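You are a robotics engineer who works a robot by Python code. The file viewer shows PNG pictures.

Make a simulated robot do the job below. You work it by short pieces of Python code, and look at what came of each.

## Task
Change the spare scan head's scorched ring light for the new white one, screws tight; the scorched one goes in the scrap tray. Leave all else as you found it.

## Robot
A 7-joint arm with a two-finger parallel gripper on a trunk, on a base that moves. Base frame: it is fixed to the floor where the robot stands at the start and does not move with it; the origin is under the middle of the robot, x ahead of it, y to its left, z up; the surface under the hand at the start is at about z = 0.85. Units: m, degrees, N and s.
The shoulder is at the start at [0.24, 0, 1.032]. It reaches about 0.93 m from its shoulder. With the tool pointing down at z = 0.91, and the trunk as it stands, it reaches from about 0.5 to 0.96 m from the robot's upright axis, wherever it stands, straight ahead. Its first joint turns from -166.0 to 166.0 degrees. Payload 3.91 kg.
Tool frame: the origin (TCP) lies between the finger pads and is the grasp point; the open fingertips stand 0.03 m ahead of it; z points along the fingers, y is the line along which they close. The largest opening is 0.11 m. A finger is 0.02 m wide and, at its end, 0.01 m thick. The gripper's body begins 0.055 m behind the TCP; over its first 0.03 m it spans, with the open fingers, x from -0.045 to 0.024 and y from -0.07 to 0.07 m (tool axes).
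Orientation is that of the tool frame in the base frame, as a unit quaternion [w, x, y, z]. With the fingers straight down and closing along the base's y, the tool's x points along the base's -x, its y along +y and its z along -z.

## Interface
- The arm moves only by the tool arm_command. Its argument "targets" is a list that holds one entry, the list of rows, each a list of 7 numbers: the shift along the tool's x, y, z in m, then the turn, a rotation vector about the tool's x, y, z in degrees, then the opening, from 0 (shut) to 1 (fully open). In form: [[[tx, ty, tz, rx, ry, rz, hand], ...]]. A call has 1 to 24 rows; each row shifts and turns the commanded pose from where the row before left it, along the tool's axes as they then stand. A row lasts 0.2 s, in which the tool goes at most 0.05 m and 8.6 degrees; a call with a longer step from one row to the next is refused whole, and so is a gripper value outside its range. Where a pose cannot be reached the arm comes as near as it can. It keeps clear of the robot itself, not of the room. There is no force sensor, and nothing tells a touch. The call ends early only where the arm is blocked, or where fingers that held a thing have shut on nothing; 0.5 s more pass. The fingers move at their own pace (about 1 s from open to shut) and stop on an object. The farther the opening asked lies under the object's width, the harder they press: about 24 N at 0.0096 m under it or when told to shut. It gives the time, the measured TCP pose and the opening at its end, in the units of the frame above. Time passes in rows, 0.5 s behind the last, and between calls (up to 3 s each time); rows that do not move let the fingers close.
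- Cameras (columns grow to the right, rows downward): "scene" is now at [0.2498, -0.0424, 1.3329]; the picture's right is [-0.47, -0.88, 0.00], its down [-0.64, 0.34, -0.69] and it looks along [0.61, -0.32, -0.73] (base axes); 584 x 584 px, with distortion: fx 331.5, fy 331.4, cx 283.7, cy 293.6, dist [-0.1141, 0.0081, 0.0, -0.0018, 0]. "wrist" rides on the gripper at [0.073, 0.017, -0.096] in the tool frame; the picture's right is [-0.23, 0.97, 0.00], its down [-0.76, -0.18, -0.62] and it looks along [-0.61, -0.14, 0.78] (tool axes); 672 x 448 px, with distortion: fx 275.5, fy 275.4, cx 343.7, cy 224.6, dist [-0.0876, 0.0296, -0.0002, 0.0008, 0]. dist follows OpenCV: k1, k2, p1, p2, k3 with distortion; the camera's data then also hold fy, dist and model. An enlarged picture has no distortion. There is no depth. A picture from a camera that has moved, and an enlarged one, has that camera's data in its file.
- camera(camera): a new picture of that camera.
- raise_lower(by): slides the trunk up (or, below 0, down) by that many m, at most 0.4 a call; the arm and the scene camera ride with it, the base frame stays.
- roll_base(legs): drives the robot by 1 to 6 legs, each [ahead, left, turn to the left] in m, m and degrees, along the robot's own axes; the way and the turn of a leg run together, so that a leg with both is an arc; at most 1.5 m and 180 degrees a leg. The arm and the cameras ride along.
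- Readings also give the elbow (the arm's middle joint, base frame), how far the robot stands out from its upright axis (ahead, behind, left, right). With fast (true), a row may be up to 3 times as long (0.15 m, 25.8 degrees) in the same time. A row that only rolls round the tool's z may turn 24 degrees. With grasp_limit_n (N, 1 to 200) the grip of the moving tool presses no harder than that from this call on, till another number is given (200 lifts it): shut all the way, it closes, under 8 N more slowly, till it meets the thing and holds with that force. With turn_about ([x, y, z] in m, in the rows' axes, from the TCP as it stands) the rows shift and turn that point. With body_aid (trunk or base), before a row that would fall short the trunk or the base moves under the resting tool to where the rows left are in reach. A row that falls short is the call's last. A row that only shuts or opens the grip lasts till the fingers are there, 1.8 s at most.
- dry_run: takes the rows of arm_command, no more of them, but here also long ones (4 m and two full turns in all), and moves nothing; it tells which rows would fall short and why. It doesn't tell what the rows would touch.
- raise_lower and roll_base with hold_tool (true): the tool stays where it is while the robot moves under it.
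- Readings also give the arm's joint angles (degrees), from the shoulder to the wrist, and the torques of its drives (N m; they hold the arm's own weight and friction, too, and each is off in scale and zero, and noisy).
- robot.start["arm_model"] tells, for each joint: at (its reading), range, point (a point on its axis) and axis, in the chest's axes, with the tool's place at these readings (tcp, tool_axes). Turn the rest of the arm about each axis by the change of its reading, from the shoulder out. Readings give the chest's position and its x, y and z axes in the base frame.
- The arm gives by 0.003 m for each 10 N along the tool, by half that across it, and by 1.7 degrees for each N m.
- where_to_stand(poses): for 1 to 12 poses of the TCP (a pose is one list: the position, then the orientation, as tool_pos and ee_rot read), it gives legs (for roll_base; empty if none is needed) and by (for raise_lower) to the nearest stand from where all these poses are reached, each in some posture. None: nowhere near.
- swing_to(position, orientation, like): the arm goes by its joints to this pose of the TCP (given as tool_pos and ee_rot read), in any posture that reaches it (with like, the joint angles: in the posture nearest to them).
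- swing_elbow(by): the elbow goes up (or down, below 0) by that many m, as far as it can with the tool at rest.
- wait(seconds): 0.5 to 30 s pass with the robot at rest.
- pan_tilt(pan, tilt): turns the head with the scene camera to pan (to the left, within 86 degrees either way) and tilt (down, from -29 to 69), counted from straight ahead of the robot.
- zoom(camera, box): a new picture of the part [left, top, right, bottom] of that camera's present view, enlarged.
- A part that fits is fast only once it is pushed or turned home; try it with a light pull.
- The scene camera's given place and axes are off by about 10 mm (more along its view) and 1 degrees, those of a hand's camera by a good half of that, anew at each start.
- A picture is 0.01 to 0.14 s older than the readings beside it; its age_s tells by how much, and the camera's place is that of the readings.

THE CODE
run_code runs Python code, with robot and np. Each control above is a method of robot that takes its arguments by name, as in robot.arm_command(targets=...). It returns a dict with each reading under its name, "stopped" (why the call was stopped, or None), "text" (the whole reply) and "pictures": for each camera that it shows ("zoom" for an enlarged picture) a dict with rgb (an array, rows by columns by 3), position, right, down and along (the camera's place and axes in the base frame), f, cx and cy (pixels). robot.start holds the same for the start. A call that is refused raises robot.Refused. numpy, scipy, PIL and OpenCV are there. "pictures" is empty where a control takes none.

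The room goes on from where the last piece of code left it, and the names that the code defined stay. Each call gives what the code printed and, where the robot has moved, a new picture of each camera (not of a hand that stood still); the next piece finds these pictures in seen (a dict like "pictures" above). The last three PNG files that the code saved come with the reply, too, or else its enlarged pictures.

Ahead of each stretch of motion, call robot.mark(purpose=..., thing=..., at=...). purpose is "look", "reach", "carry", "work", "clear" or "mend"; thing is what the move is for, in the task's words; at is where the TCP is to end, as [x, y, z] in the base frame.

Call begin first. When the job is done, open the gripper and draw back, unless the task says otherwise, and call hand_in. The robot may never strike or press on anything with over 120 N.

Request:
begin()

```text
The code runs in /workdir/runs/start0.
clock: 0.0
tool_pos: [0.4814, 0.0332, 1.1456]
ee_rot: [0.0, 0.0, 1.0, 0.001]
width: 0.1099
joint angles: [60.3, 108.9, -39.6, 123.9, -41.8, 115.2, -96.1]
joint torques: [-0.29, 10.8, 4.1, -4.8, 0.01, -0.02, -0.05]
elbow: [0.4237, -0.2765, 1.1765]
trunk travel left (down, up): [-0.547, 0.135]
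robot x, y, heading: [-0.0019, 0.0068, 0.3]
stands out: [0.525, 0.34, 0.34, 0.347]
chest position: [0.1406, -0.0002, 1.031]
chest axes: [[1.0, 0.0, 0.0], [0.0, 1.0, 0.0], [0.0, 0.0, 1.0]]
head pan, tilt: [-28.0, 46.6]
at 0 s; pictures: scene, wrist
```

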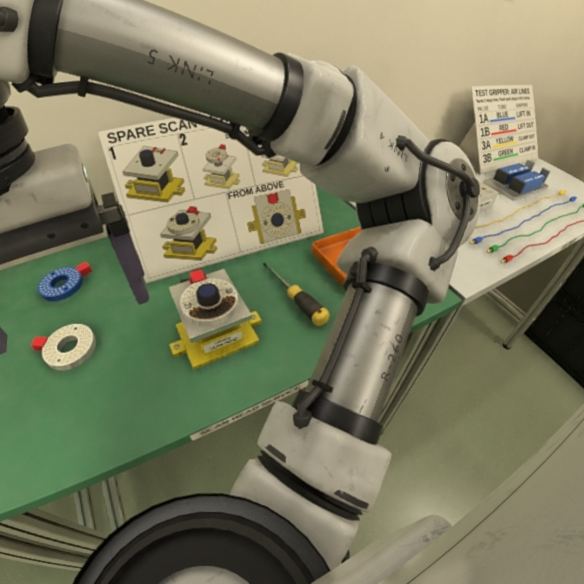

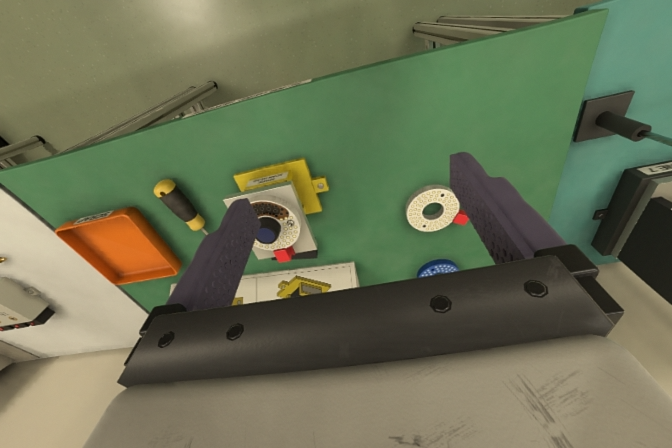

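```python
from PIL import Image
import cv2, json
print({k:v for k,v in robot.start.items() if k not in ('pictures','text')})
for k,v in robot.start['pictures'].items():
    print(k,{a:b for a,b in v.items() if a!='rgb'})
z1=robot.zoom(camera='scene',box=[90,100,330,290])
z2=robot.zoom(camera='scene',box=[160,260,270,370])
z3=robot.zoom(camera='wrist',box=[210,150,340,280])
print(z2['text'])
```

```text
{'stopped': None, 'clock': 0.0, 'tool_pos': [0.4814, 0.0332, 1.1456], 'ee_rot': [0.0, 0.0, 1.0, 0.001], 'width': 0.1099, 'joint angles': [60.3, 108.9, -39.6, 123.9, -41.8, 115.2, -96.1], 'joint torques': [-0.29, 10.8, 4.1, -4.8, 0.01, -0.02, -0.05], 'elbow': [0.4237, -0.2765, 1.1765], 'trunk travel left (down, up)': [-0.547, 0.135], 'robot x, y, heading': [-0.0019, 0.0068, 0.3], 'stands out': [0.525, 0.34, 0.34, 0.347], 'chest position': [0.1406, -0.0002, 1.031], 'chest axes': [[1.0, 0.0, 0.0], [0.0, 1.0, 0.0], [0.0, 0.0, 1.0]], 'head pan, tilt': [-28.0, 46.6], 'arm_model': {'at': [60.32, 108.89, -39.56, 123.88, -41.76, 115.16, -96.07], 'range': [[-164.0, 164.0], [-66.0, 124.0], [-147.0, 147.0], [2.0, 147.0], [-164.0, 164.0], [-115.0, 115.0], [-172.0, 172.0]], 'point': [[0.1, 0.0, 0.1], [0.1, 0.0, 0.0], [0.1506, -0.0888, 0.035], [0.2838, -0.2771, 0.1423], [0.317, -0.1871, 0.2151], [0.3404, 0.0333, 0.3192], [0.3404, 0.0333, 0.2492]], 'axis': [[0.0, 0.0, -1.0], [-0.8688, -0.4952, 0.0], [0.4685, -0.822, 0.3237], [-0.7719, -0.2027, 0.6025], [0.0956, 0.9, 0.4252], [-0.9944, 0.1057, -0.0003], [0.0003, 0.0, -1.0]], 'slides': [False, False, False, False, False, False, False], 'tcp': [0.3405, 0.0333, 0.1142], 'tool_axes': [[-1.0, 0.0, -0.0003], [0.0, 1.0, 0.0], [0.0003, 0.0, -1.0]]}}
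scene {'position': array([ 0.2498, -0.0424,  1.3329]), 'right': array([-0.4691, -0.8832,  0.    ]), 'down': array([-0.6415,  0.3407, -0.6874]), 'along': array([ 0.6071, -0.3224, -0.7263]), 'f': 331.5, 'cx': 283.7, 'cy': 293.6, 'fy': 331.4, 'dist': array([-0.1141,  0.0081,  0.    , -0.0018,  0.    ]), 'model': 'radial', 'age_s': 0.046}
wrist {'position': array([0.4069, 0.0509, 1.2418]), 'right': array([0.2278, 0.9737, 0.001 ]), 'down': array([ 0.7612, -0.1787,  0.6234]), 'along': array([ 0.6073, -0.1413, -0.7819]), 'f': 275.5, 'cx': 343.7, 'cy': 224.6, 'fy': 275.4, 'dist': array([-0.0876,  0.0296, -0.0002,  0.0008,  0.    ]), 'model': 'radial', 'age_s': 0.022}
5.19 times; it has an f, cx and cy of its own
at 0 s; pictures: 002_zoom.png, 003_zoom.png, 004_zoom.png
```

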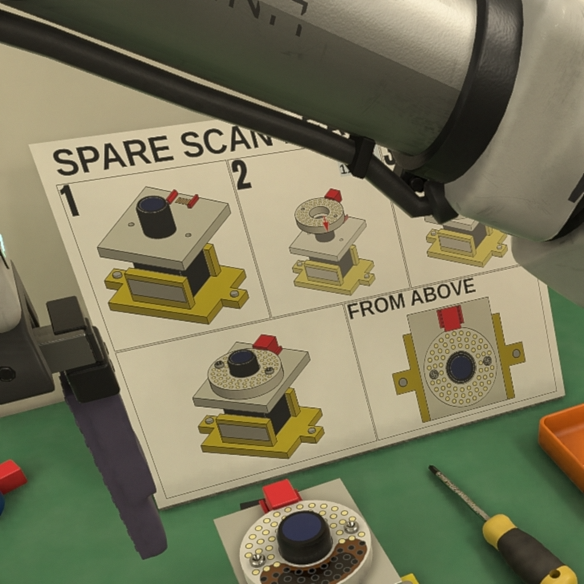

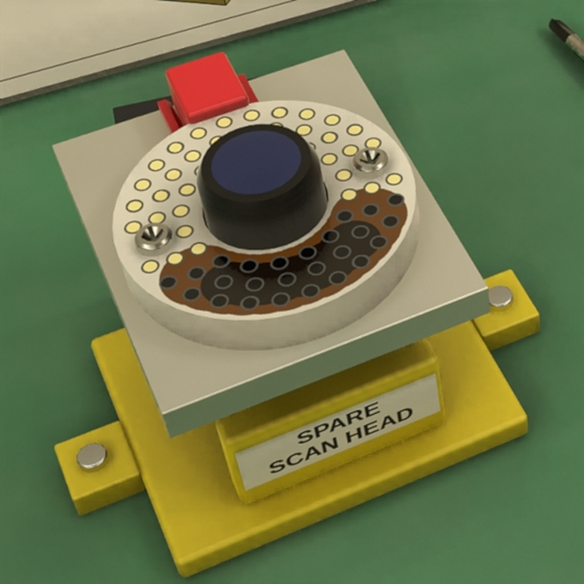

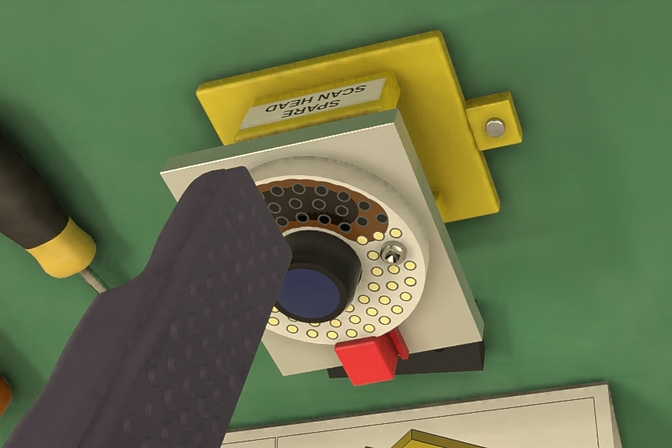

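```python
z1=robot.zoom(camera='scene',box=[245,240,345,340])
z2=robot.zoom(camera='scene',box=[15,255,130,380])
z3=robot.zoom(camera='wrist',box=[390,170,490,250])
```

```text
at 0 s; pictures: 005_zoom.png, 006_zoom.png, 007_zoom.png
```

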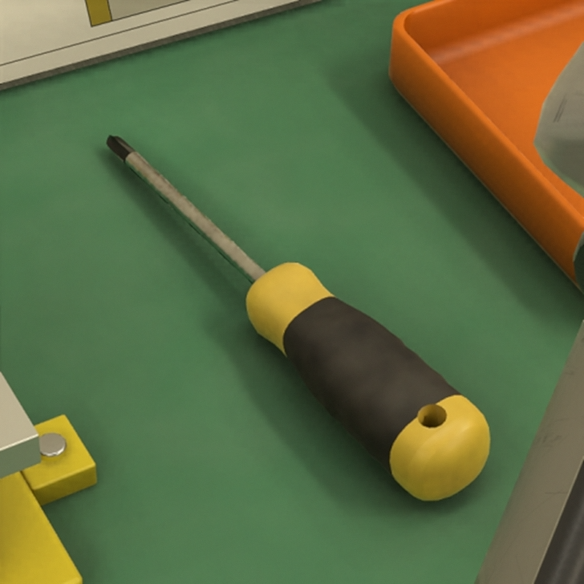

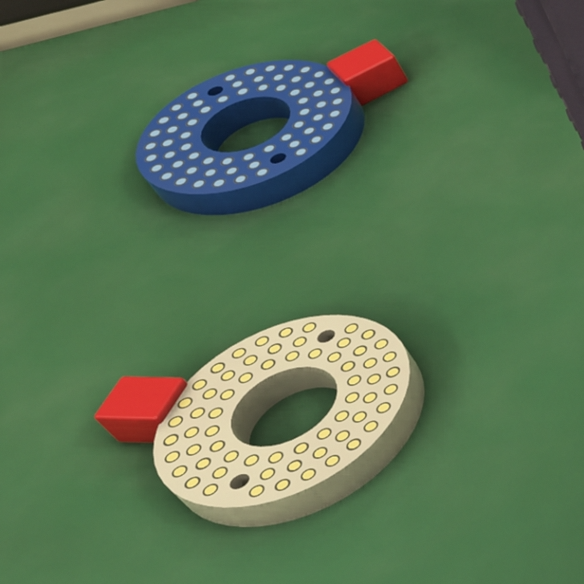

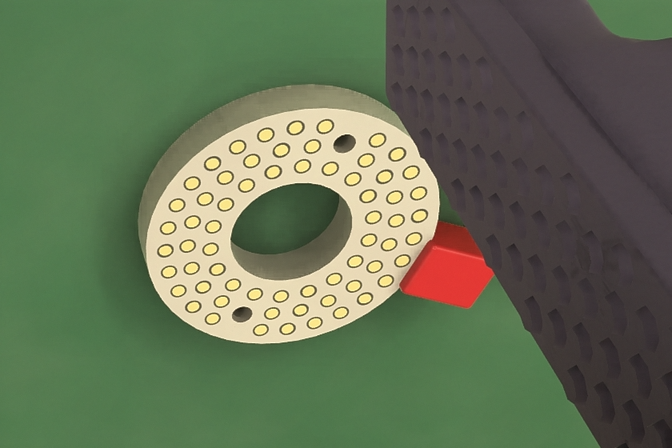

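```python
z1=robot.zoom(camera='wrist',box=[40,170,220,300])
z2=robot.zoom(camera='scene',box=[180,350,330,470])
z3=robot.zoom(camera='scene',box=[185,110,325,250])
```

```text
at 0 s; pictures: 008_zoom.png, 009_zoom.png, 010_zoom.png
```

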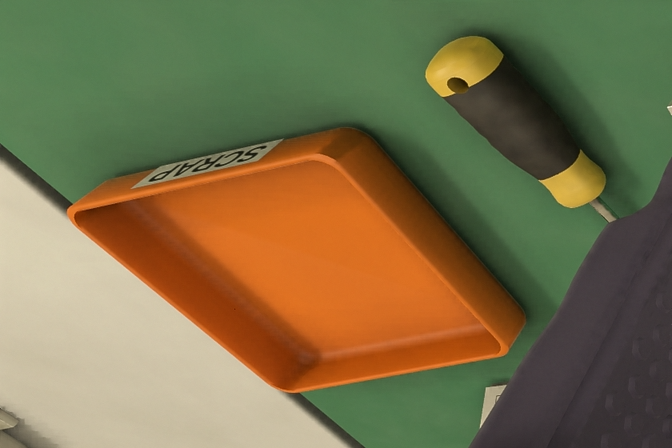

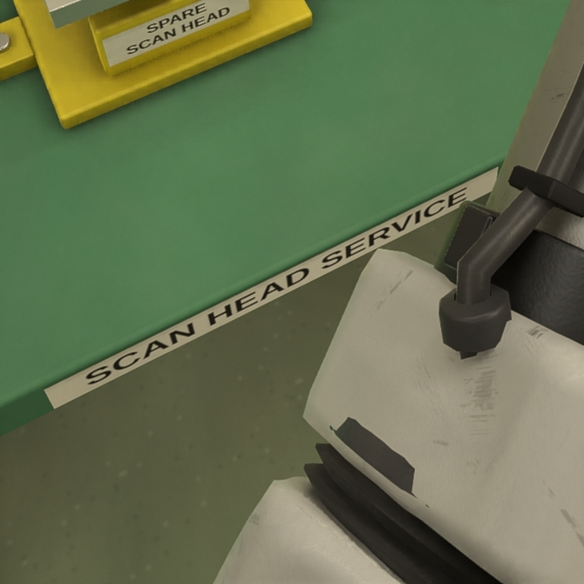

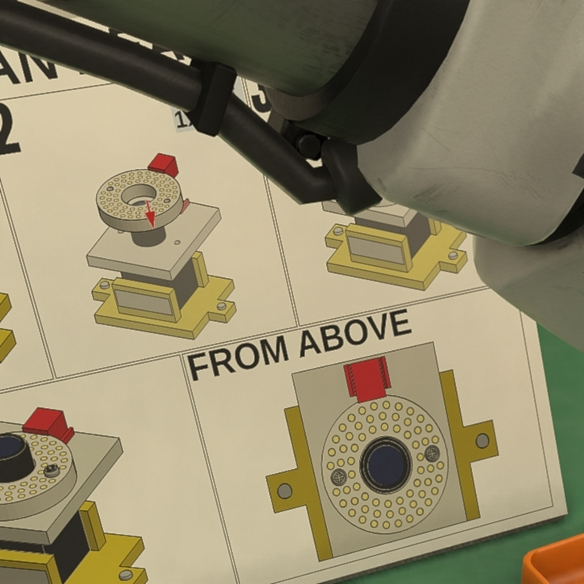

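```python
from scipy.spatial.transform import Rotation as Rot
np.set_printoptions(precision=4,suppress=True,linewidth=160)
def ray(p,u,v):
    f=p['f'];fy=p.get('fy',f)
    if p.get('dist') is not None:
        K=np.array([[f,0,p['cx']],[0,fy,p['cy']],[0,0,1]])
        x,y=cv2.undistortPointsIter(np.array([[[u,v]]],float),K,np.array(p['dist'],float),None,None,(3,100,1e-10))[0,0]
    else:
        x,y=(u-p['cx'])/f,(v-p['cy'])/fy
    d=np.array(p['right'])*x+np.array(p['down'])*y+np.array(p['along'])
    return np.array(p['position'],float),d/np.linalg.norm(d)
def onz(p,u,v,z):
    o,d=ray(p,u,v);return o+d*(z-o[2])/d[2]
def tri(*rs):
    A=np.zeros((3,3));b=np.zeros(3)
    for o,d in rs:
        M=np.eye(3)-np.outer(d,d);A+=M;b+=M@o
    x=np.linalg.solve(A,b)
    return x,[round(float(np.linalg.norm(np.cross(x-o,d))),4) for o,d in rs]
def proj(p,X):
    X=np.atleast_2d(X)-np.array(p['position'])
    c=np.stack([X@np.array(p['right']),X@np.array(p['down']),X@np.array(p['along'])],1)
    x=c[:,0]/c[:,2];y=c[:,1]/c[:,2]
    if p.get('dist') is not None:
        k1,k2,p1,p2,k3=p['dist'];r=x*x+y*y;s=1+k1*r+k2*r*r+k3*r**3
        x,y=x*s+2*p1*x*y+p2*(r+2*x*x),y*s+p1*(r+2*y*y)+2*p2*x*y
    return np.stack([p['f']*x+p['cx'],p.get('fy',p['f'])*y+p['cy']],1)
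def Z(cam,box): return robot.zoom(camera=cam,box=[float(b) for b in box])['pictures']['zoom']
S0=robot.start['pictures']['scene'];W0=robot.start['pictures']['wrist']
s_head0=Z('scene',[160,260,270,370]);w_head0=Z('wrist',[210,150,340,280])
s_sd0=Z('scene',[245,240,345,340]);s_ring0=Z('scene',[15,255,130,380]);w_ring0=Z('wrist',[390,170,490,250]);w_tray0=Z('wrist',[40,170,220,300])
print({a:b for a,b in s_head0.items() if a!='rgb'})
for n,a,b in [('screwL',(s_head0,153,236),(w_head0,393,253)),('lens',(s_head0,256,160),(w_head0,308,293)),('boltL',(s_head0,91,455),(w_head0,495,128)),
 ('plate near-left',(s_head0,162,414),(w_head0,394,122)),('plate near right',(s_head0,489,289),(w_head0,160,172)),('plate far left',(s_head0,52,146),(w_head0,482,341)),
 ('base near left top',(s_head0,180,563),(w_head0,440,34)),
 ('hole near',(s_ring0,239,481),(w_ring0,344,143)),('hole far',(s_ring0,325,336),(w_ring0,242,314)),
 ('sd hole',(s_sd0,431,415),(w_tray0,457,85)),('tray far left',(s_sd0,397,17),(w_tray0,506,354))]:
    print(n,*tri(ray(*a),ray(*b)))
print('screwR',onz(s_head0,370,158,0.935))
print('sd tip',onz(s_sd0,110,139,0.862),'butt',onz(s_sd0,455,475,0.865),'neck',onz(s_sd0,260,280,0.864))
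print('edge',onz(S0,0,512,0.85),onz(S0,190,434,0.85),onz(S0,462,299,0.85), onz(W0,0,170,0.85),onz(W0,606,12,0.85))
print('card',onz(S0,148,281,0.85),onz(S0,325,235,0.85))
```

```text
{'position': array([ 0.2498, -0.0424,  1.3329]), 'right': array([-0.4691, -0.8832,  0.    ]), 'down': array([-0.6415,  0.3407, -0.6874]), 'along': array([ 0.6071, -0.3224, -0.7263]), 'f': 1720.3, 'cx': 655.2, 'cy': 177.8, 'age_s': 0.046}
screwL [ 0.6096 -0.0685  0.9586] [0.0007, 0.0007]
lens [ 0.613  -0.1029  0.9701] [0.0011, 0.0011]
boltL [ 0.6068 -0.031   0.8798] [0.001, 0.001]
plate near-left [ 0.5623 -0.0533  0.9409] [0.0004, 0.0004]
plate near right [ 0.5664 -0.1539  0.9339] [0.0003, 0.0003]
plate far left [ 0.6742 -0.0525  0.9458] [0.0004, 0.0004]
base near left top [ 0.5629 -0.0438  0.8689] [0.0005, 0.0005]
hole near [0.6411 0.1422 0.9118] [0.0025, 0.0025]
hole far [0.6914 0.1121 0.9143] [0.001, 0.001]
sd hole [ 0.5586 -0.278   0.8832] [0.0007, 0.0007]
tray far left [ 0.7337 -0.373   0.8821] [0.001, 0.001]
screwR [ 0.6332 -0.142   0.935 ]
sd tip [ 0.7414 -0.2553  0.862 ] butt [ 0.5462 -0.2806  0.865 ] neck [ 0.6498 -0.2683  0.864 ]
edge [0.4707 0.28   0.85  ] [ 0.4678 -0.0033  0.85  ] [ 0.4684 -0.5727  0.85  ] [ 0.468  -0.5495  0.85  ] [0.4712 0.3514 0.85  ]
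card [ 0.8208 -0.0201  0.85  ] [ 0.7793 -0.4371  0.85  ]
at 0 s; pictures: 014_zoom.png, 015_zoom.png, 016_zoom.png
```

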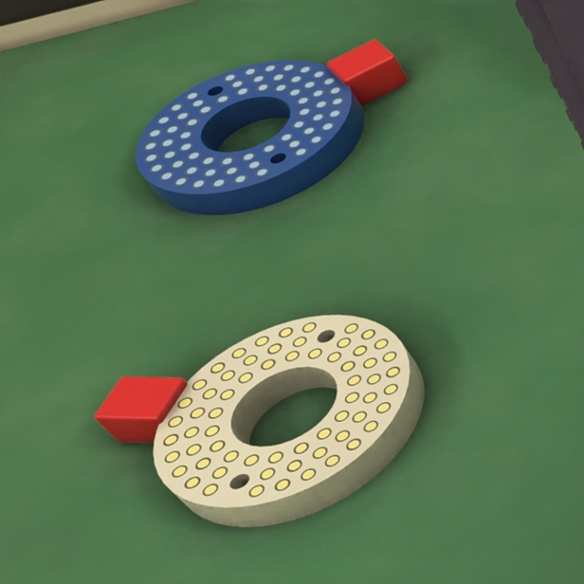

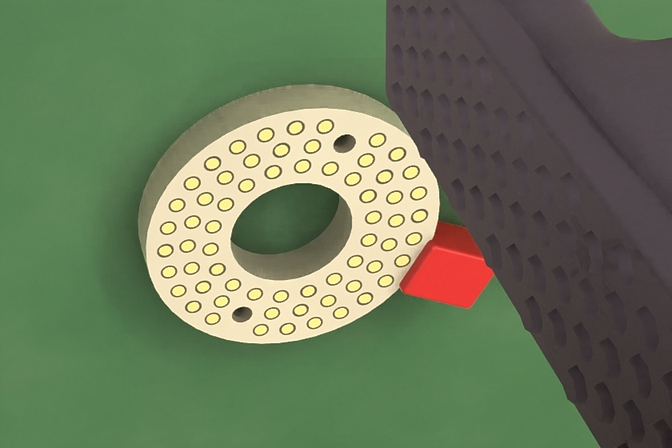

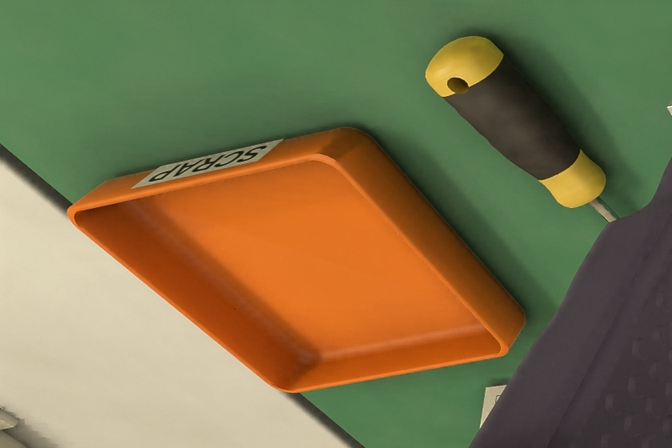

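```python
AM=robot.start['arm_model']
Q0=np.array(AM['at']);PT=np.array(AM['point']);AX=np.array(AM['axis']);AX/=np.linalg.norm(AX,axis=1)[:,None];RNG=np.array(AM['range'])
def fk(q,chest=np.array([0.1406,0,1.031])):
    R=np.eye(3);t=np.zeros(3);pts=[]
    for i in range(7):
        pts.append(R@PT[i]+t+chest)
        Ri=Rot.from_rotvec(AX[i]*np.radians(q[i]-Q0[i])).as_matrix()
        t=R@(PT[i]-Ri@PT[i])+t;R=R@Ri
    return R@np.array(AM['tcp'])+t+chest,R@np.array(AM['tool_axes']).T,np.array(pts)
def q2R(q): return Rot.from_quat([q[1],q[2],q[3],q[0]]).as_matrix()
def R2q(R):
    x,y,z,w=Rot.from_matrix(R).as_quat();return [float(w),float(x),float(y),float(z)]
def Rz(a): return Rot.from_euler('z',a,degrees=True).as_matrix()
def Ry(a): return Rot.from_euler('y',a,degrees=True).as_matrix()
def Rx(a): return Rot.from_euler('x',a,degrees=True).as_matrix()
RD=np.diag([-1.,1,-1])
from scipy.optimize import least_squares
def ik(p,R,q0,chest=np.array([0.1406,0,1.031]),w=2e-5):
    def f(q):
        a,B,_=fk(q,chest)
        return np.r_[a-p,0.2*Rot.from_matrix(B@R.T).as_rotvec(),w*(q-q0)]
    s=least_squares(f,np.clip(q0,RNG[:,0]+.1,RNG[:,1]-.1),bounds=(RNG[:,0],RNG[:,1]))
    return s.x,np.linalg.norm(s.fun[:6])
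print(fk(np.zeros(7)))
def Rgrasp(th,psi): return Rz(psi)@Ry(th)@np.array([[0,0,1.],[0,-1,0],[1,0,0]])
Rg=Rgrasp(23,7.4);print(Rg)
pg=np.array([0.575,-0.277,0.875])
print(robot.where_to_stand(poses=[list(pg)+R2q(Rg)])['text'])
rng=np.random.default_rng(0)
for dz in (0,0.13):
    ch=np.array([0.1406,0,1.031+dz])
    for k in range(14):
        q,e=ik(pg,Rg,Q0 if k==0 else rng.uniform(RNG[:,0],RNG[:,1]),ch,1e-6)
        if e<1e-3: print(dz,q.round(0),fk(q,ch)[2][3])
p0=np.array(robot.start['tool_pos']);R0=q2R(robot.start['ee_rot'])
def row(pa,Ra,pb,Rb,h): return [float(x) for x in np.r_[Ra.T@(pb-pa),np.degrees(Rot.from_matrix(Ra.T@Rb).as_rotvec()),h]]
r=robot.dry_run(targets=[[row(p0,R0,pg+[-0.03,0,0.08],Rg,1),row(pg+[-0.03,0,0.08],Rg,pg,Rg,1)]]);print(r)
```

```text
(array([ 0.2406, -0.    ,  0.106 ]), array([[-1.    ,  0.0002, -0.0001],
       [ 0.0002,  1.    , -0.    ],
       [ 0.0001, -0.    , -1.    ]]), array([[ 0.2406,  0.    ,  1.131 ],
       [ 0.2406,  0.    ,  1.031 ],
       [ 0.2406, -0.    ,  0.923 ],
       [ 0.2759, -0.    ,  0.671 ],
       [ 0.2406, -0.    ,  0.5559],
       [ 0.2406, -0.    ,  0.311 ],
       [ 0.2406, -0.    ,  0.241 ]]))
[[ 0.3875  0.1288  0.9128]
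 [ 0.0503 -0.9917  0.1186]
 [ 0.9205  0.     -0.3907]]
legs: []
by: 0.0
0 [  84.   11.  -22.  134. -116.   95.  -32.] [ 0.2634 -0.0975  0.6835]
0 [ 127.  103. -110.  134.  163.   -1.  102.] [ 0.0553 -0.3034  1.0974]
0 [   3.   23.   67.  134. -130.  115.  -45.] [ 0.3901 -0.0408  0.7042]
0 [  13.  124.  125.  134.  -60. -102.   26.] [ 0.5357 -0.0984  1.2156]
0 [-45. -64.  86. 134.  83. -39. 165.] [ 0.0387 -0.255   0.8727]
0 [  40.   11.   26.  134. -120.  102.  -36.] [ 0.3081 -0.0757  0.6838]
0 [ -51.  -27.  107.  134. -108.   76.  -24.] [ 0.1591 -0.1565  0.7153]
0 [  66.   10.   -2.  134. -118.   98.  -34.] [ 0.2813 -0.0886  0.6827]
0 [ 127.  103. -110.  134.    7.    1. -102.] [ 0.0562 -0.3035  1.0995]
0 [-47. -36. 100. 134.  75. -67. 159.] [ 0.1196 -0.1829  0.7434]
0 [ 115.   17.  -56.  134. -112.   87.  -28.] [ 0.2142 -0.1238  0.6922]
0 [ 130.   94. -106.  134.  -87.   10.  -12.] [ 0.0376 -0.299   1.0453]
0 [-50. -30. 105. 134.  73. -73. 157.] [ 0.1471 -0.1642  0.7226]
0.13 [  81.   -4.  -16.  125. -120.   88.  -55.] [ 0.2513 -0.0047  0.7995]
0.13 [ 54.  -4.   9. 125.  61. -87. 126.] [ 0.2407 -0.0098  0.7994]
0.13 [  11.   95.  130.  125.  143.  115. -151.] [ 0.59   -0.093   1.1711]
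0.13 [ 27.  -5.  35. 125.  62. -84. 127.] [ 0.228  -0.0164  0.7999]
0.13 [ 152.   33. -107.  125.   74.  -56.  139.] [ 0.0929 -0.1186  0.8529]
0.13 [-45. -66.  66. 125.  85. -22. 149.] [ 0.0329 -0.2493  1.0012]
0.13 [   1.   -9.   59.  125. -116.   80.  -51.] [ 0.2042 -0.0297  0.8024]
0.13 [ -22.   36.  107.  125.   36. -115.  101.] [0.4424 0.0445 0.8642]
0.13 [ -22.   36.  107.  125.   36. -115.  101.] [0.4424 0.0445 0.8642]
0.13 [121.  -7. -53. 125.  58. -92. 123.] [0.2778 0.007  0.8013]
0.13 [  29.  112.  147.  125.  125.   97. -169.] [ 0.5323 -0.1862  1.2662]
{'stopped': None, 'text': 'every row is in reach', 'every row is in reach': '', 'pictures': {}}
at 0 s; pictures: scene, wrist
```

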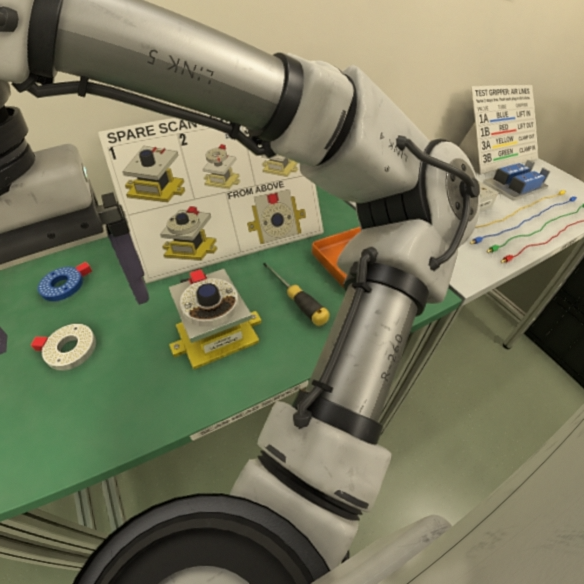

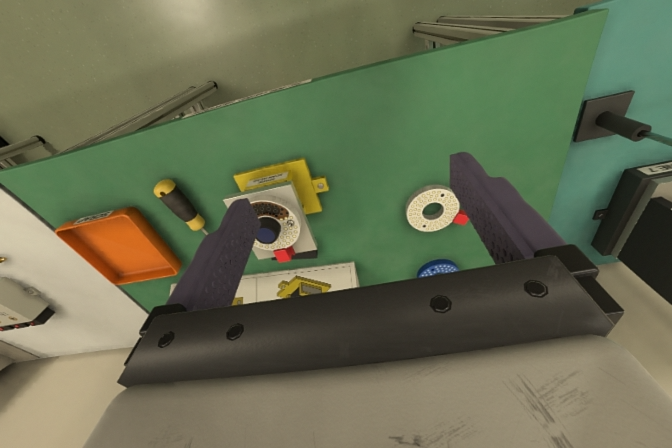

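```python
def crop(p,u,v,r,size=500):
    im=p['rgb'];M=np.array([[size/(2*r),0,-(u-r)*size/(2*r)],[0,size/(2*r),-(v-r)*size/(2*r)]])
    return cv2.warpAffine(np.ascontiguousarray(im),M,(size,size),flags=cv2.INTER_CUBIC)
def save(name,*ims): Image.fromarray(np.hstack(ims)).save(name)
a=Z('scene',[165,255,255,345]);b=Z('wrist',[235,190,340,260]);c=Z('scene',[250,240,340,330])
def remap(p1,u,v,p2):
    o,d=ray(p1,u,v);return proj(p2,o+d)[0]
save('a.png',crop(a,*remap(s_head0,153,236,a),40,400),crop(a,*remap(s_head0,370,158,a),40,400),crop(b,*remap(w_head0,393,253,b),45,400),crop(c,*remap(s_sd0,120,148,c),40,400))
```

```text
at 0 s; pictures: a.png
```

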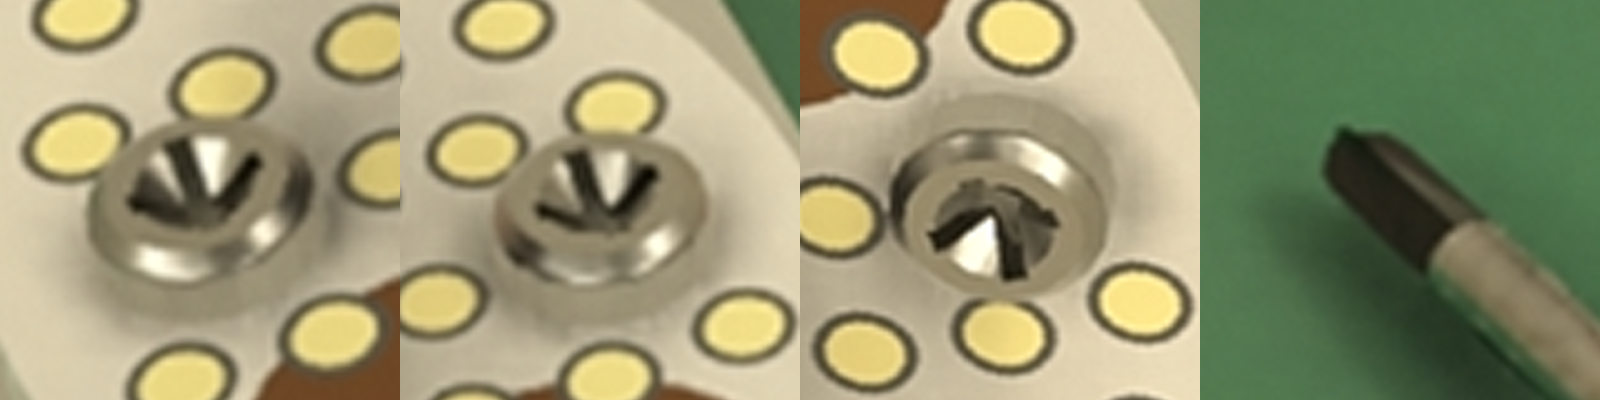

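```python
TH=23.
def Rscrew(az,th=TH): # camera azimuth az, driver vertical
    return Rz(az)@Rgrasp(90+th,0)
def best_margin(p,R,ch):
    # elbow circle sweep, J6>0 branch
    W=p-R[:,2]*0.205;S=ch+[0.1,0,0];d=np.linalg.norm(W-S)
    if d>0.715: return None
    n=(W-S)/d;up=np.array([0,0,1.])-n*n[2];up/=np.linalg.norm(up);rt=np.cross(n,up)
    rr=np.sqrt(0.3617**2-d*d/4);out=[]
    for a in range(0,121,15):
        E=(W+S)/2+rr*(up*np.cos(np.radians(a))+rt*np.sin(np.radians(a)))
        j2=np.degrees(np.arccos(-(E-S)[2]/0.3617));j6=np.degrees(np.arccos((W-E)@R[:,2]/0.3617))
        out.append((a,int(j2),int(j6)))
    return round(d,2),[o for o in out if o[1]<124 and o[2]<115]
for bx,by in [(-0.12,-0.12),(-0.16,-0.14)]:
    ch=np.array([0.1406+bx,by,1.161]);print(bx,by)
    print(' grasp',best_margin(pg,Rg,ch))
    for az in (-90,0,90,180):
        R=Rscrew(az);p=np.array([0.61,-0.07,0.957+0.14])-R[:,2]*0.027
        print(' az',az,best_margin(p,R,ch))
    print(' ring',best_margin(np.array([0.70,0.15,0.885]),RD,ch));print(' tray',best_margin(np.array([0.66,-0.44,0.89]),RD,ch))
```

```text
-0.12 -0.12
 grasp (np.float64(0.38), [(0, 115, 67), (15, 113, 58), (30, 109, 49), (45, 102, 40), (60, 94, 31), (75, 84, 24), (90, 73, 20), (105, 61, 21), (120, 50, 27)])
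 az -90 (np.float64(0.51), [(60, 122, 70), (75, 112, 77), (90, 101, 86), (105, 91, 96), (120, 82, 106)])
 az 0 (np.float64(0.6), [(60, 118, 105), (75, 110, 111)])
 az 90 (np.float64(0.53), [(60, 122, 101), (75, 112, 111)])
 az 180 (np.float64(0.43), [(75, 113, 78), (90, 101, 90), (105, 90, 102), (120, 80, 114)])
 ring (np.float64(0.64), [(0, 110, 56), (15, 109, 57), (30, 107, 60), (45, 102, 65), (60, 97, 70), (75, 91, 77), (90, 84, 84), (105, 77, 91), (120, 70, 97)])
 tray (np.float64(0.63), [(0, 113, 54), (15, 112, 55), (30, 109, 59), (45, 104, 64), (60, 98, 70), (75, 91, 77), (90, 84, 84), (105, 77, 91), (120, 70, 98)])
-0.16 -0.14
 grasp (np.float64(0.4), [(0, 115, 64), (15, 113, 56), (30, 109, 48), (45, 102, 40), (60, 94, 33), (75, 84, 27), (90, 73, 24), (105, 62, 24), (120, 50, 29)])
 az -90 (np.float64(0.55), [(60, 121, 72), (75, 111, 78), (90, 101, 87), (105, 92, 96), (120, 83, 105)])
 az 0 (np.float64(0.64), [(45, 121, 104), (60, 115, 108), (75, 108, 114)])
 az 90 (np.float64(0.57), [(60, 120, 102), (75, 111, 111)])
 az 180 (np.float64(0.47), [(75, 113, 78), (90, 101, 90), (105, 91, 101), (120, 81, 111)])
 ring (np.float64(0.69), [(0, 102, 65), (15, 101, 66), (30, 99, 68), (45, 96, 71), (60, 93, 75), (75, 88, 79), (90, 84, 84), (105, 79, 88), (120, 75, 93)])
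 tray (np.float64(0.66), [(0, 109, 59), (15, 108, 60), (30, 105, 62), (45, 101, 67), (60, 96, 72), (75, 91, 78), (90, 84, 84), (105, 78, 91), (120, 72, 96)])
at 0 s; pictures: none, as the robot has not moved
```

```python
def show(r):
    print({k:r[k] for k in ('stopped','clock','tool_pos','ee_rot','width','joint angles','joint torques','elbow','chest position') if k in r})
robot.mark(purpose='reach',thing='screwdriver',at=[0.58,-0.277,0.875])
r=robot.roll_base(legs=[[-0.13,-0.12,0]]);show(r)
r=robot.raise_lower(by=0.13);show(r)
robot.mark(purpose='look',thing='spare scan head',at=r['tool_pos'])
r=robot.pan_tilt(pan=-3,tilt=46);print(r['text'])
```

```text
{'stopped': "stopped in leg 1: the robot was blocked (the scanner: something stands in the base's way); the commanded pose is now the measured one", 'clock': 4.6, 'tool_pos': [0.4201, -0.0249, 1.1472], 'ee_rot': [0.0, 0.0, 1.0, 0.001], 'width': 0.1099, 'joint angles': [60.3, 108.9, -39.6, 123.9, -41.8, 115.2, -96.1], 'joint torques': [-0.29, 10.4, 4.23, -4.9, 0.02, -0.02, -0.06], 'elbow': [0.3632, -0.3356, 1.1735], 'chest position': [0.0789, -0.0583, 1.0321]}
{'stopped': None, 'clock': 6.7, 'tool_pos': [0.4197, -0.0231, 1.2765], 'ee_rot': [0.0, 0.0, 1.0, 0.001], 'width': 0.1099, 'joint angles': [60.4, 108.8, -39.6, 124.0, -41.8, 115.1, -96.1], 'joint torques': [-0.88, 11.18, 4.52, -4.95, 0.12, 0.06, -0.1], 'elbow': [0.3658, -0.3329, 1.3064], 'chest position': [0.0792, -0.0567, 1.1617]}
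clock: 8.0
tool_pos: [0.4198, -0.0242, 1.2759]
ee_rot: [0.0, 0.0, 1.0, 0.001]
width: 0.1099
joint angles: [60.3, 108.9, -39.6, 123.9, -41.8, 115.2, -96.1]
joint torques: [-0.1, 10.67, 4.28, -4.98, 0.03, 0.03, -0.06]
elbow: [0.3658, -0.3329, 1.3064]
trunk travel left (down, up): [-0.677, 0.005]
robot x, y, heading: [-0.0595, -0.0543, -0.1]
stands out: [0.526, 0.34, 0.34, 0.347]
chest position: [0.079, -0.0567, 1.1617]
chest axes: [[1.0, 0.0, 0.0], [0.0, 1.0, 0.0], [0.0, 0.0, 1.0]]
head pan, tilt: [-3.0, 45.9]
at 8 s; pictures: scene, wrist
```

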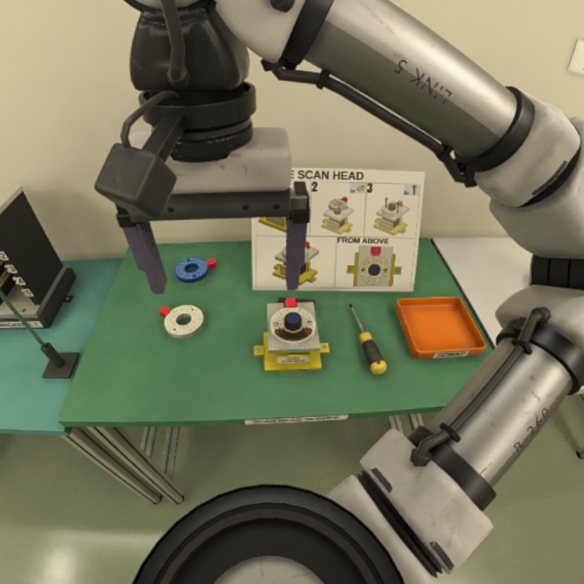

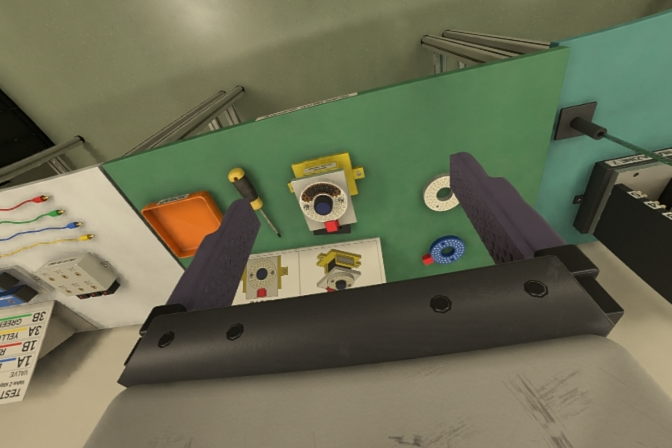

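```python
st=r
S1=seen['scene'];W1=seen['wrist']
print({a:b for a,b in S1.items() if a!='rgb'});print({a:b for a,b in W1.items() if a!='rgb'})
z=Z('scene',[335,160,430,255])
s_head1=Z('scene',[245,285,338,378]);w_head1=Z('wrist',[262,148,392,236])
```

```text
{'position': array([ 0.1997, -0.0618,  1.4638]), 'right': array([-0.0525, -0.9986,  0.    ]), 'down': array([-0.7177,  0.0377, -0.6953]), 'along': array([ 0.6944, -0.0365, -0.7187]), 'f': 331.5, 'cx': 283.7, 'cy': 293.6, 'fy': 331.4, 'dist': array([-0.1141,  0.0081,  0.    , -0.0018,  0.    ]), 'model': 'radial', 'age_s': 0.046}
{'position': array([ 0.3462, -0.0068,  1.3709]), 'right': array([ 0.2268,  0.974 , -0.0001]), 'down': array([ 0.7618, -0.1773,  0.623 ]), 'along': array([ 0.6068, -0.1414, -0.7822]), 'f': 275.5, 'cx': 343.7, 'cy': 224.6, 'fy': 275.4, 'dist': array([-0.0876,  0.0296, -0.0002,  0.0008,  0.    ]), 'model': 'radial', 'age_s': 0.021}
at 8 s; pictures: 027_zoom.png, 028_zoom.png, 029_zoom.png
```

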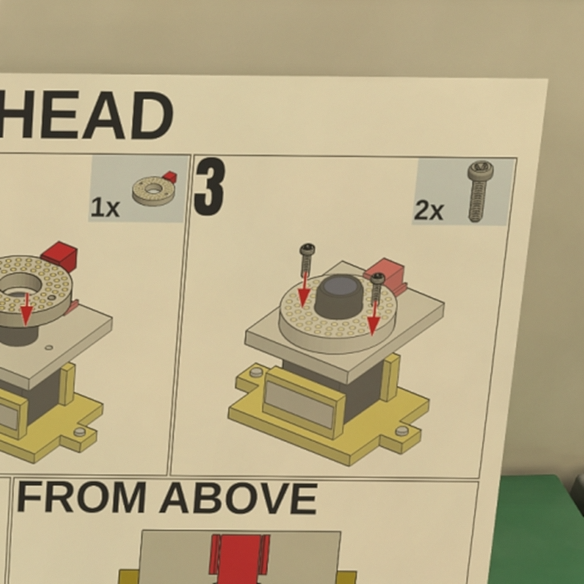

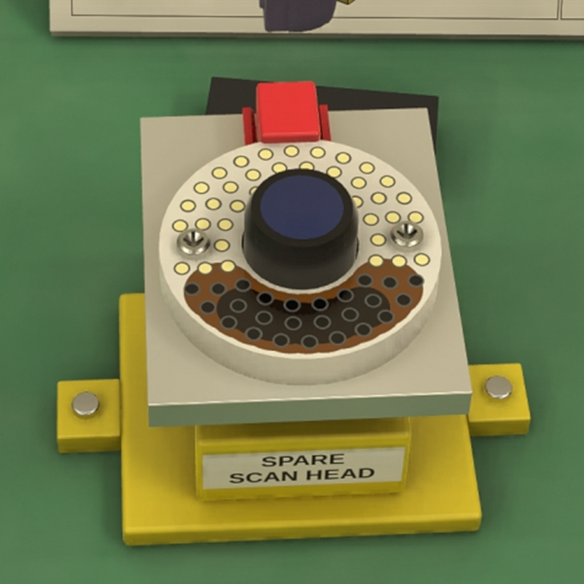

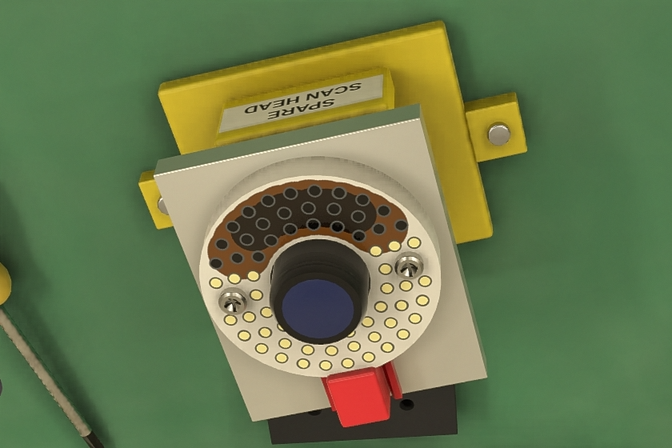

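```python
ch=np.array(st['chest position'])
print(' grasp',best_margin(pg,Rg,ch))
for az in (-90,0,45,90,180):
    R=Rscrew(az);p=np.array([0.61,-0.07,0.957+0.14])-R[:,2]*0.027
    print(' az',az,best_margin(p,R,ch))
s_ring1=Z('scene',[140,250,235,345]);w_ring1=Z('wrist',[375,165,525,270])
s_sd1=Z('scene',[322,290,417,385]);w_sd1=Z('wrist',[190,160,315,245]);w_tray1=Z('wrist',[125,180,250,265]);s_tray1=Z('scene',[390,280,490,380])
Image.fromarray(s_sd1['rgb']).save('a.png');save('b.png',w_sd1['rgb'],w_tray1['rgb'],w_ring1['rgb']);save('c.png',s_ring1['rgb'],s_tray1['rgb'])
```

```text
grasp (np.float64(0.38), [(0, 115, 67), (15, 113, 56), (30, 109, 45), (45, 102, 33), (60, 94, 22), (75, 84, 11), (90, 73, 8), (105, 61, 17), (120, 50, 28)])
 az -90 (np.float64(0.47), [(75, 113, 78), (90, 101, 87), (105, 91, 97), (120, 81, 108)])
 az 0 (np.float64(0.54), [(60, 121, 102), (75, 111, 110)])
 az 45 (np.float64(0.52), [(60, 122, 105), (75, 112, 114)])
 az 90 (np.float64(0.46), [(75, 113, 110)])
 az 180 (np.float64(0.37), [(75, 114, 76), (90, 101, 89), (105, 90, 102)])
at 8 s; pictures: a.png, c.png
```

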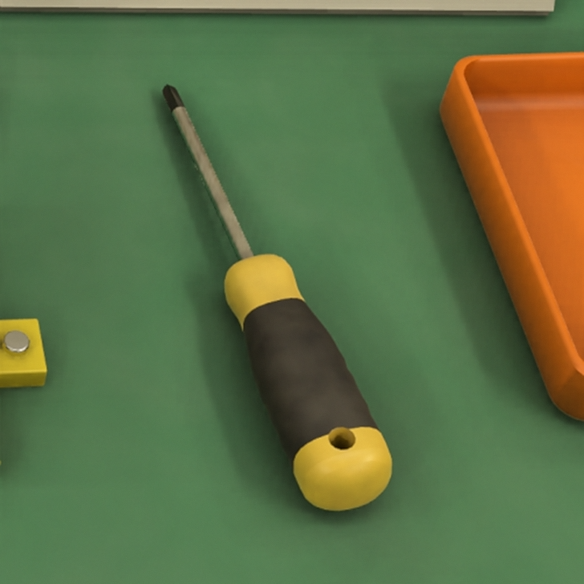

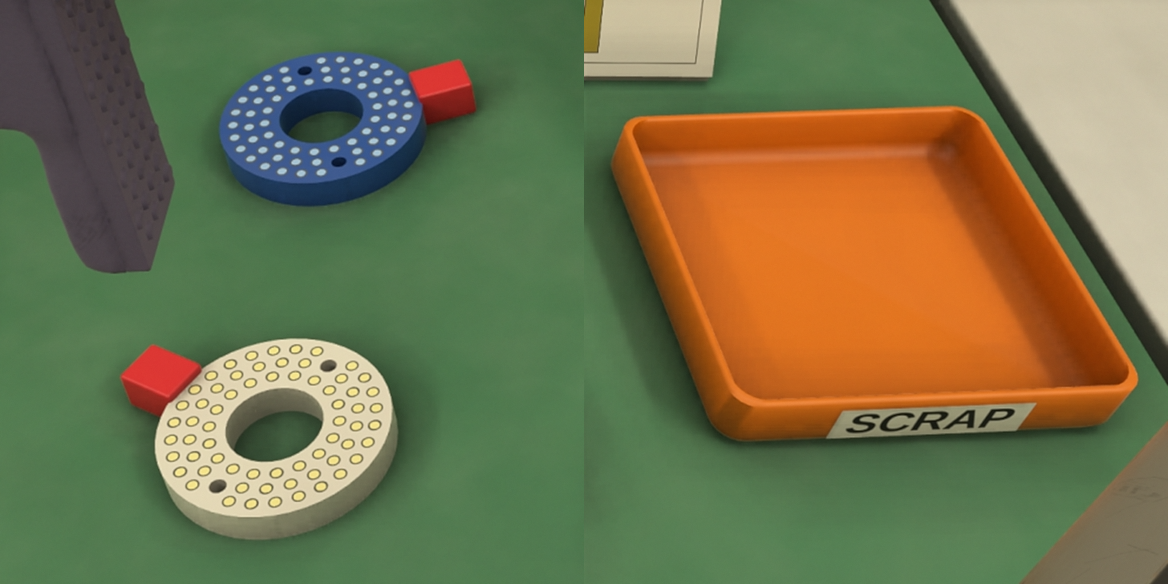

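```python
save('a.png',w_sd1['rgb'],w_ring1['rgb'])
w_fL=Z('wrist',[190,185,302,260]);w_fR=Z('wrist',[420,140,532,215])
save('b.png',w_fL['rgb'],w_fR['rgb'])
s_grip1=Z('scene',[90,80,330,320])
Image.fromarray(s_grip1['rgb']).save('c.png')
```

```text
at 8 s; pictures: a.png, b.png, c.png
```

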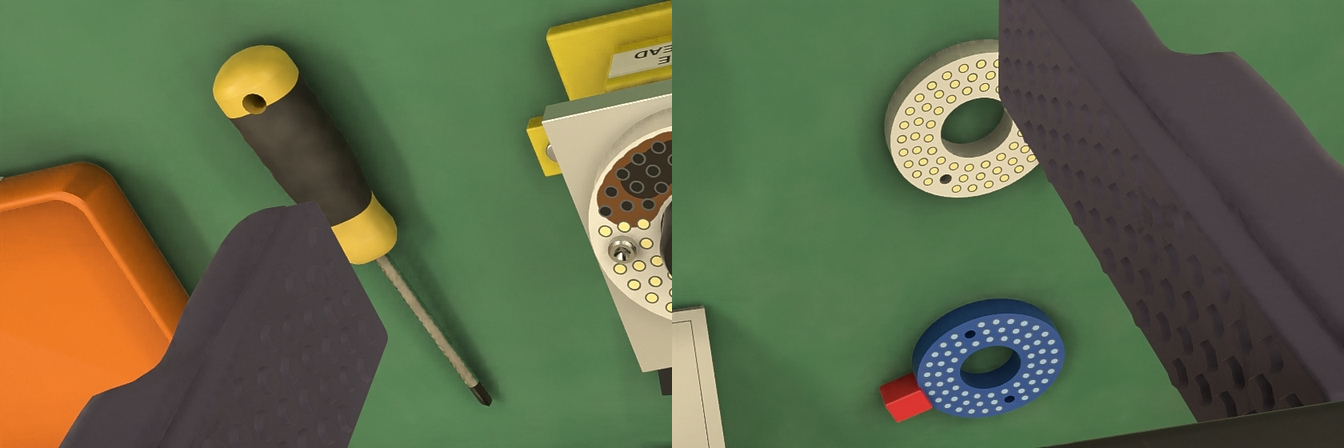

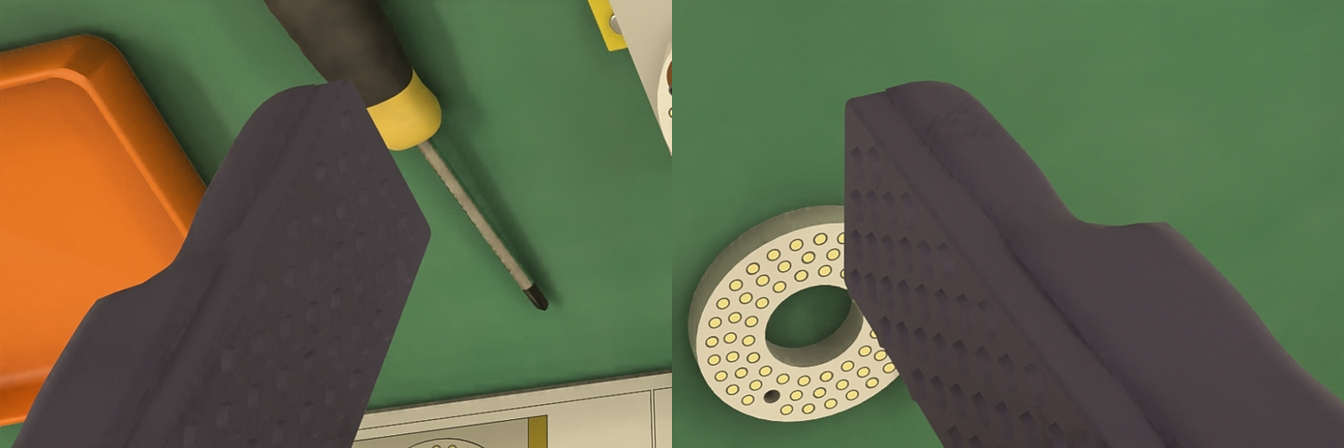

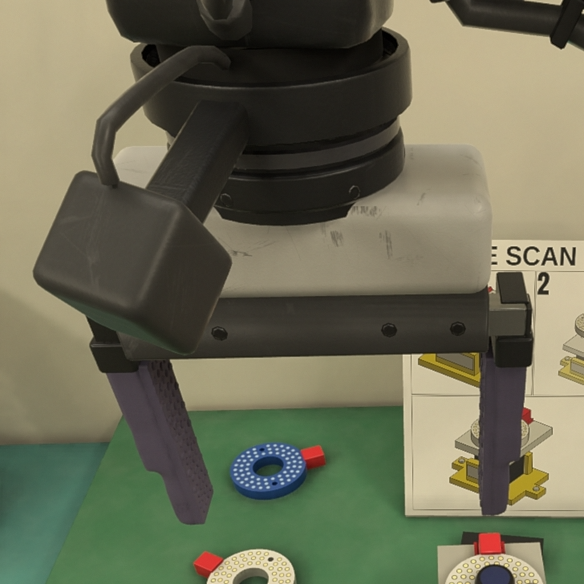

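```python
from scipy.spatial.transform import Slerp
C=dict(p=np.array([0.4199,-0.0241,1.2764]),R=RD.copy(),h=1.0)
LOG=[]
def mkrows(poses,p=None,R=None):
    p=C['p'] if p is None else p;R=C['R'] if R is None else R;rows=[]
    for pb,Rb,h in poses:
        rows.append(row(p,R,pb,Rb,h));p,R=pb,Rb
    return rows
def send(poses,quiet=False,**kw):
    global st
    n=len(poses);k=int(np.ceil(n/24));idx=np.linspace(0,n,k+1).round().astype(int)
    for i,j in zip(idx[:-1],idx[1:]):
        part=poses[i:j]
        st=robot.arm_command(targets=[mkrows(part)],**kw)
        C['p'],C['R'],C['h']=np.array(part[-1][0]),np.array(part[-1][1]),part[-1][2]
        LOG.append((dict(C),{a:b for a,b in st.items() if a!='pictures'}))
        if st['stopped']:
            print('STOPPED',st['text']);C['p']=np.array(st['tool_pos']);C['R']=q2R(st['ee_rot']);return False
    if not quiet: rep()
    return True
def rep():
    print('t',st['clock'],'pos',st['tool_pos'],'err mm',((np.array(st['tool_pos'])-C['p'])*1e3).round(1),'deg',np.degrees(Rot.from_matrix(q2R(st['ee_rot'])@C['R'].T).as_rotvec()).round(2),'w',st['width'],'\n  q',st['joint angles'],'tau',st['joint torques'],'chest',st['chest position'])
def dry(poses):
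    idx=np.unique(np.linspace(0,len(poses)-1,min(24,len(poses))).round().astype(int))
    return robot.dry_run(targets=[mkrows([poses[i] for i in idx])])['text']
def timed(fun,v=0.04,w=8.3,ease=(True,True),N=300):
    ts=np.linspace(0,1,N+1);P=[fun(t) for t in ts]
    ds=[max(np.linalg.norm(b[0]-a[0])/v,np.degrees(Rot.from_matrix(a[1].T@b[1]).magnitude())/w,1e-6) for a,b in zip(P[:-1],P[1:])]
    s=np.r_[0,np.cumsum(ds)];n=max(1,int(np.ceil(s[-1])))
    while True:
        wt=np.ones(n)
        if n>2:
            if ease[0]: wt[0]=0.5
            if ease[1]: wt[-1]=0.3;wt[-2]=0.7
        if wt.sum()>=s[-1]: break
        n+=1
    return [fun(t) for t in np.interp(np.cumsum(wt)/wt.sum()*s[-1],s,ts)]
def rint(Ra,Rb,t): return Ra@Rot.from_rotvec(Rot.from_matrix(Ra.T@Rb).as_rotvec()*t).as_matrix()
def line(p,R=None,h=None,frm=None,**kw):
    pa,Ra,ha=(C['p'],C['R'],C['h']) if frm is None else frm
    R=Ra if R is None else R;h=ha if h is None else h;p=np.array(p,float)
    return timed(lambda t:(pa+(p-pa)*t,rint(Ra,R,t),h),**kw)
def bez(pts,t):
    pts=[np.array(p,float) for p in pts]
    while len(pts)>1: pts=[a+(b-a)*t for a,b in zip(pts[:-1],pts[1:])]
    return pts[0]
def sim(poses,step=3):
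    q=np.array(st['joint angles']);ch=np.array(st['chest position'])
    for i,(p,R,h) in enumerate(poses):
        q,e=ik(p,R,q,ch)
        if i%step==0 or i==len(poses)-1: print(i,q.round(0),round(e,4),fk(q,ch)[2][3].round(2))
pA=C['p'].copy();pB=np.array([0.535,-0.283,0.96])
def f1(t): return bez([pA,[0.53,-0.2,1.12],pB],t),Rz(7.4*t)@Ry(-67*t)@Rz(-180*t)@RD,1.0
seg1=timed(lambda t:f1(0.5*t));seg2=timed(lambda t:f1(0.5+0.5*t))
print(len(seg1),len(seg2),dry(seg1+seg2));sim(seg1+seg2)
```

```text
13 13 would fall short: row 14, 15, 16, 17 (row 14: joint 4 at its end (1 is at the shoulder); short by 0.006 m and 3.0 degrees; another posture of the arm reaches the last pose; with body_aid the robot looks for a place from which the rows are in reach)
0 [ 62. 108. -40. 125. -44. 115. -95.] 0.0 [ 0.35 -0.34  1.3 ]
3 [ 73. 103. -42. 132. -56. 109. -83.] 0.0 [ 0.3  -0.38  1.27]
6 [ 83.  97. -46. 138. -68. 102. -70.] 0.0 [ 0.25 -0.41  1.23]
9 [ 91.  88. -52. 143. -82.  96. -56.] 0.0 [ 0.2  -0.42  1.17]
12 [ 96.  81. -58. 146. -92.  91. -47.] 0.0 [ 0.17 -0.42  1.12]
15 [ 103.   71.  -65.  147. -103.   85.  -38.] 0.0028 [ 0.13 -0.4   1.06]
18 [ 114.   59.  -76.  147. -114.   77.  -28.] 0.0009 [ 0.09 -0.36  0.98]
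21 [ 126.   44.  -86.  144. -119.   69.  -24.] 0.0 [ 0.06 -0.28  0.9 ]
24 [ 139.   34.  -97.  138. -116.   62.  -21.] 0.0 [ 0.05 -0.21  0.86]
25 [ 141.   33.  -98.  138. -116.   61.  -21.] 0.0 [ 0.05 -0.21  0.86]
at 8 s; pictures: scene, wrist
```

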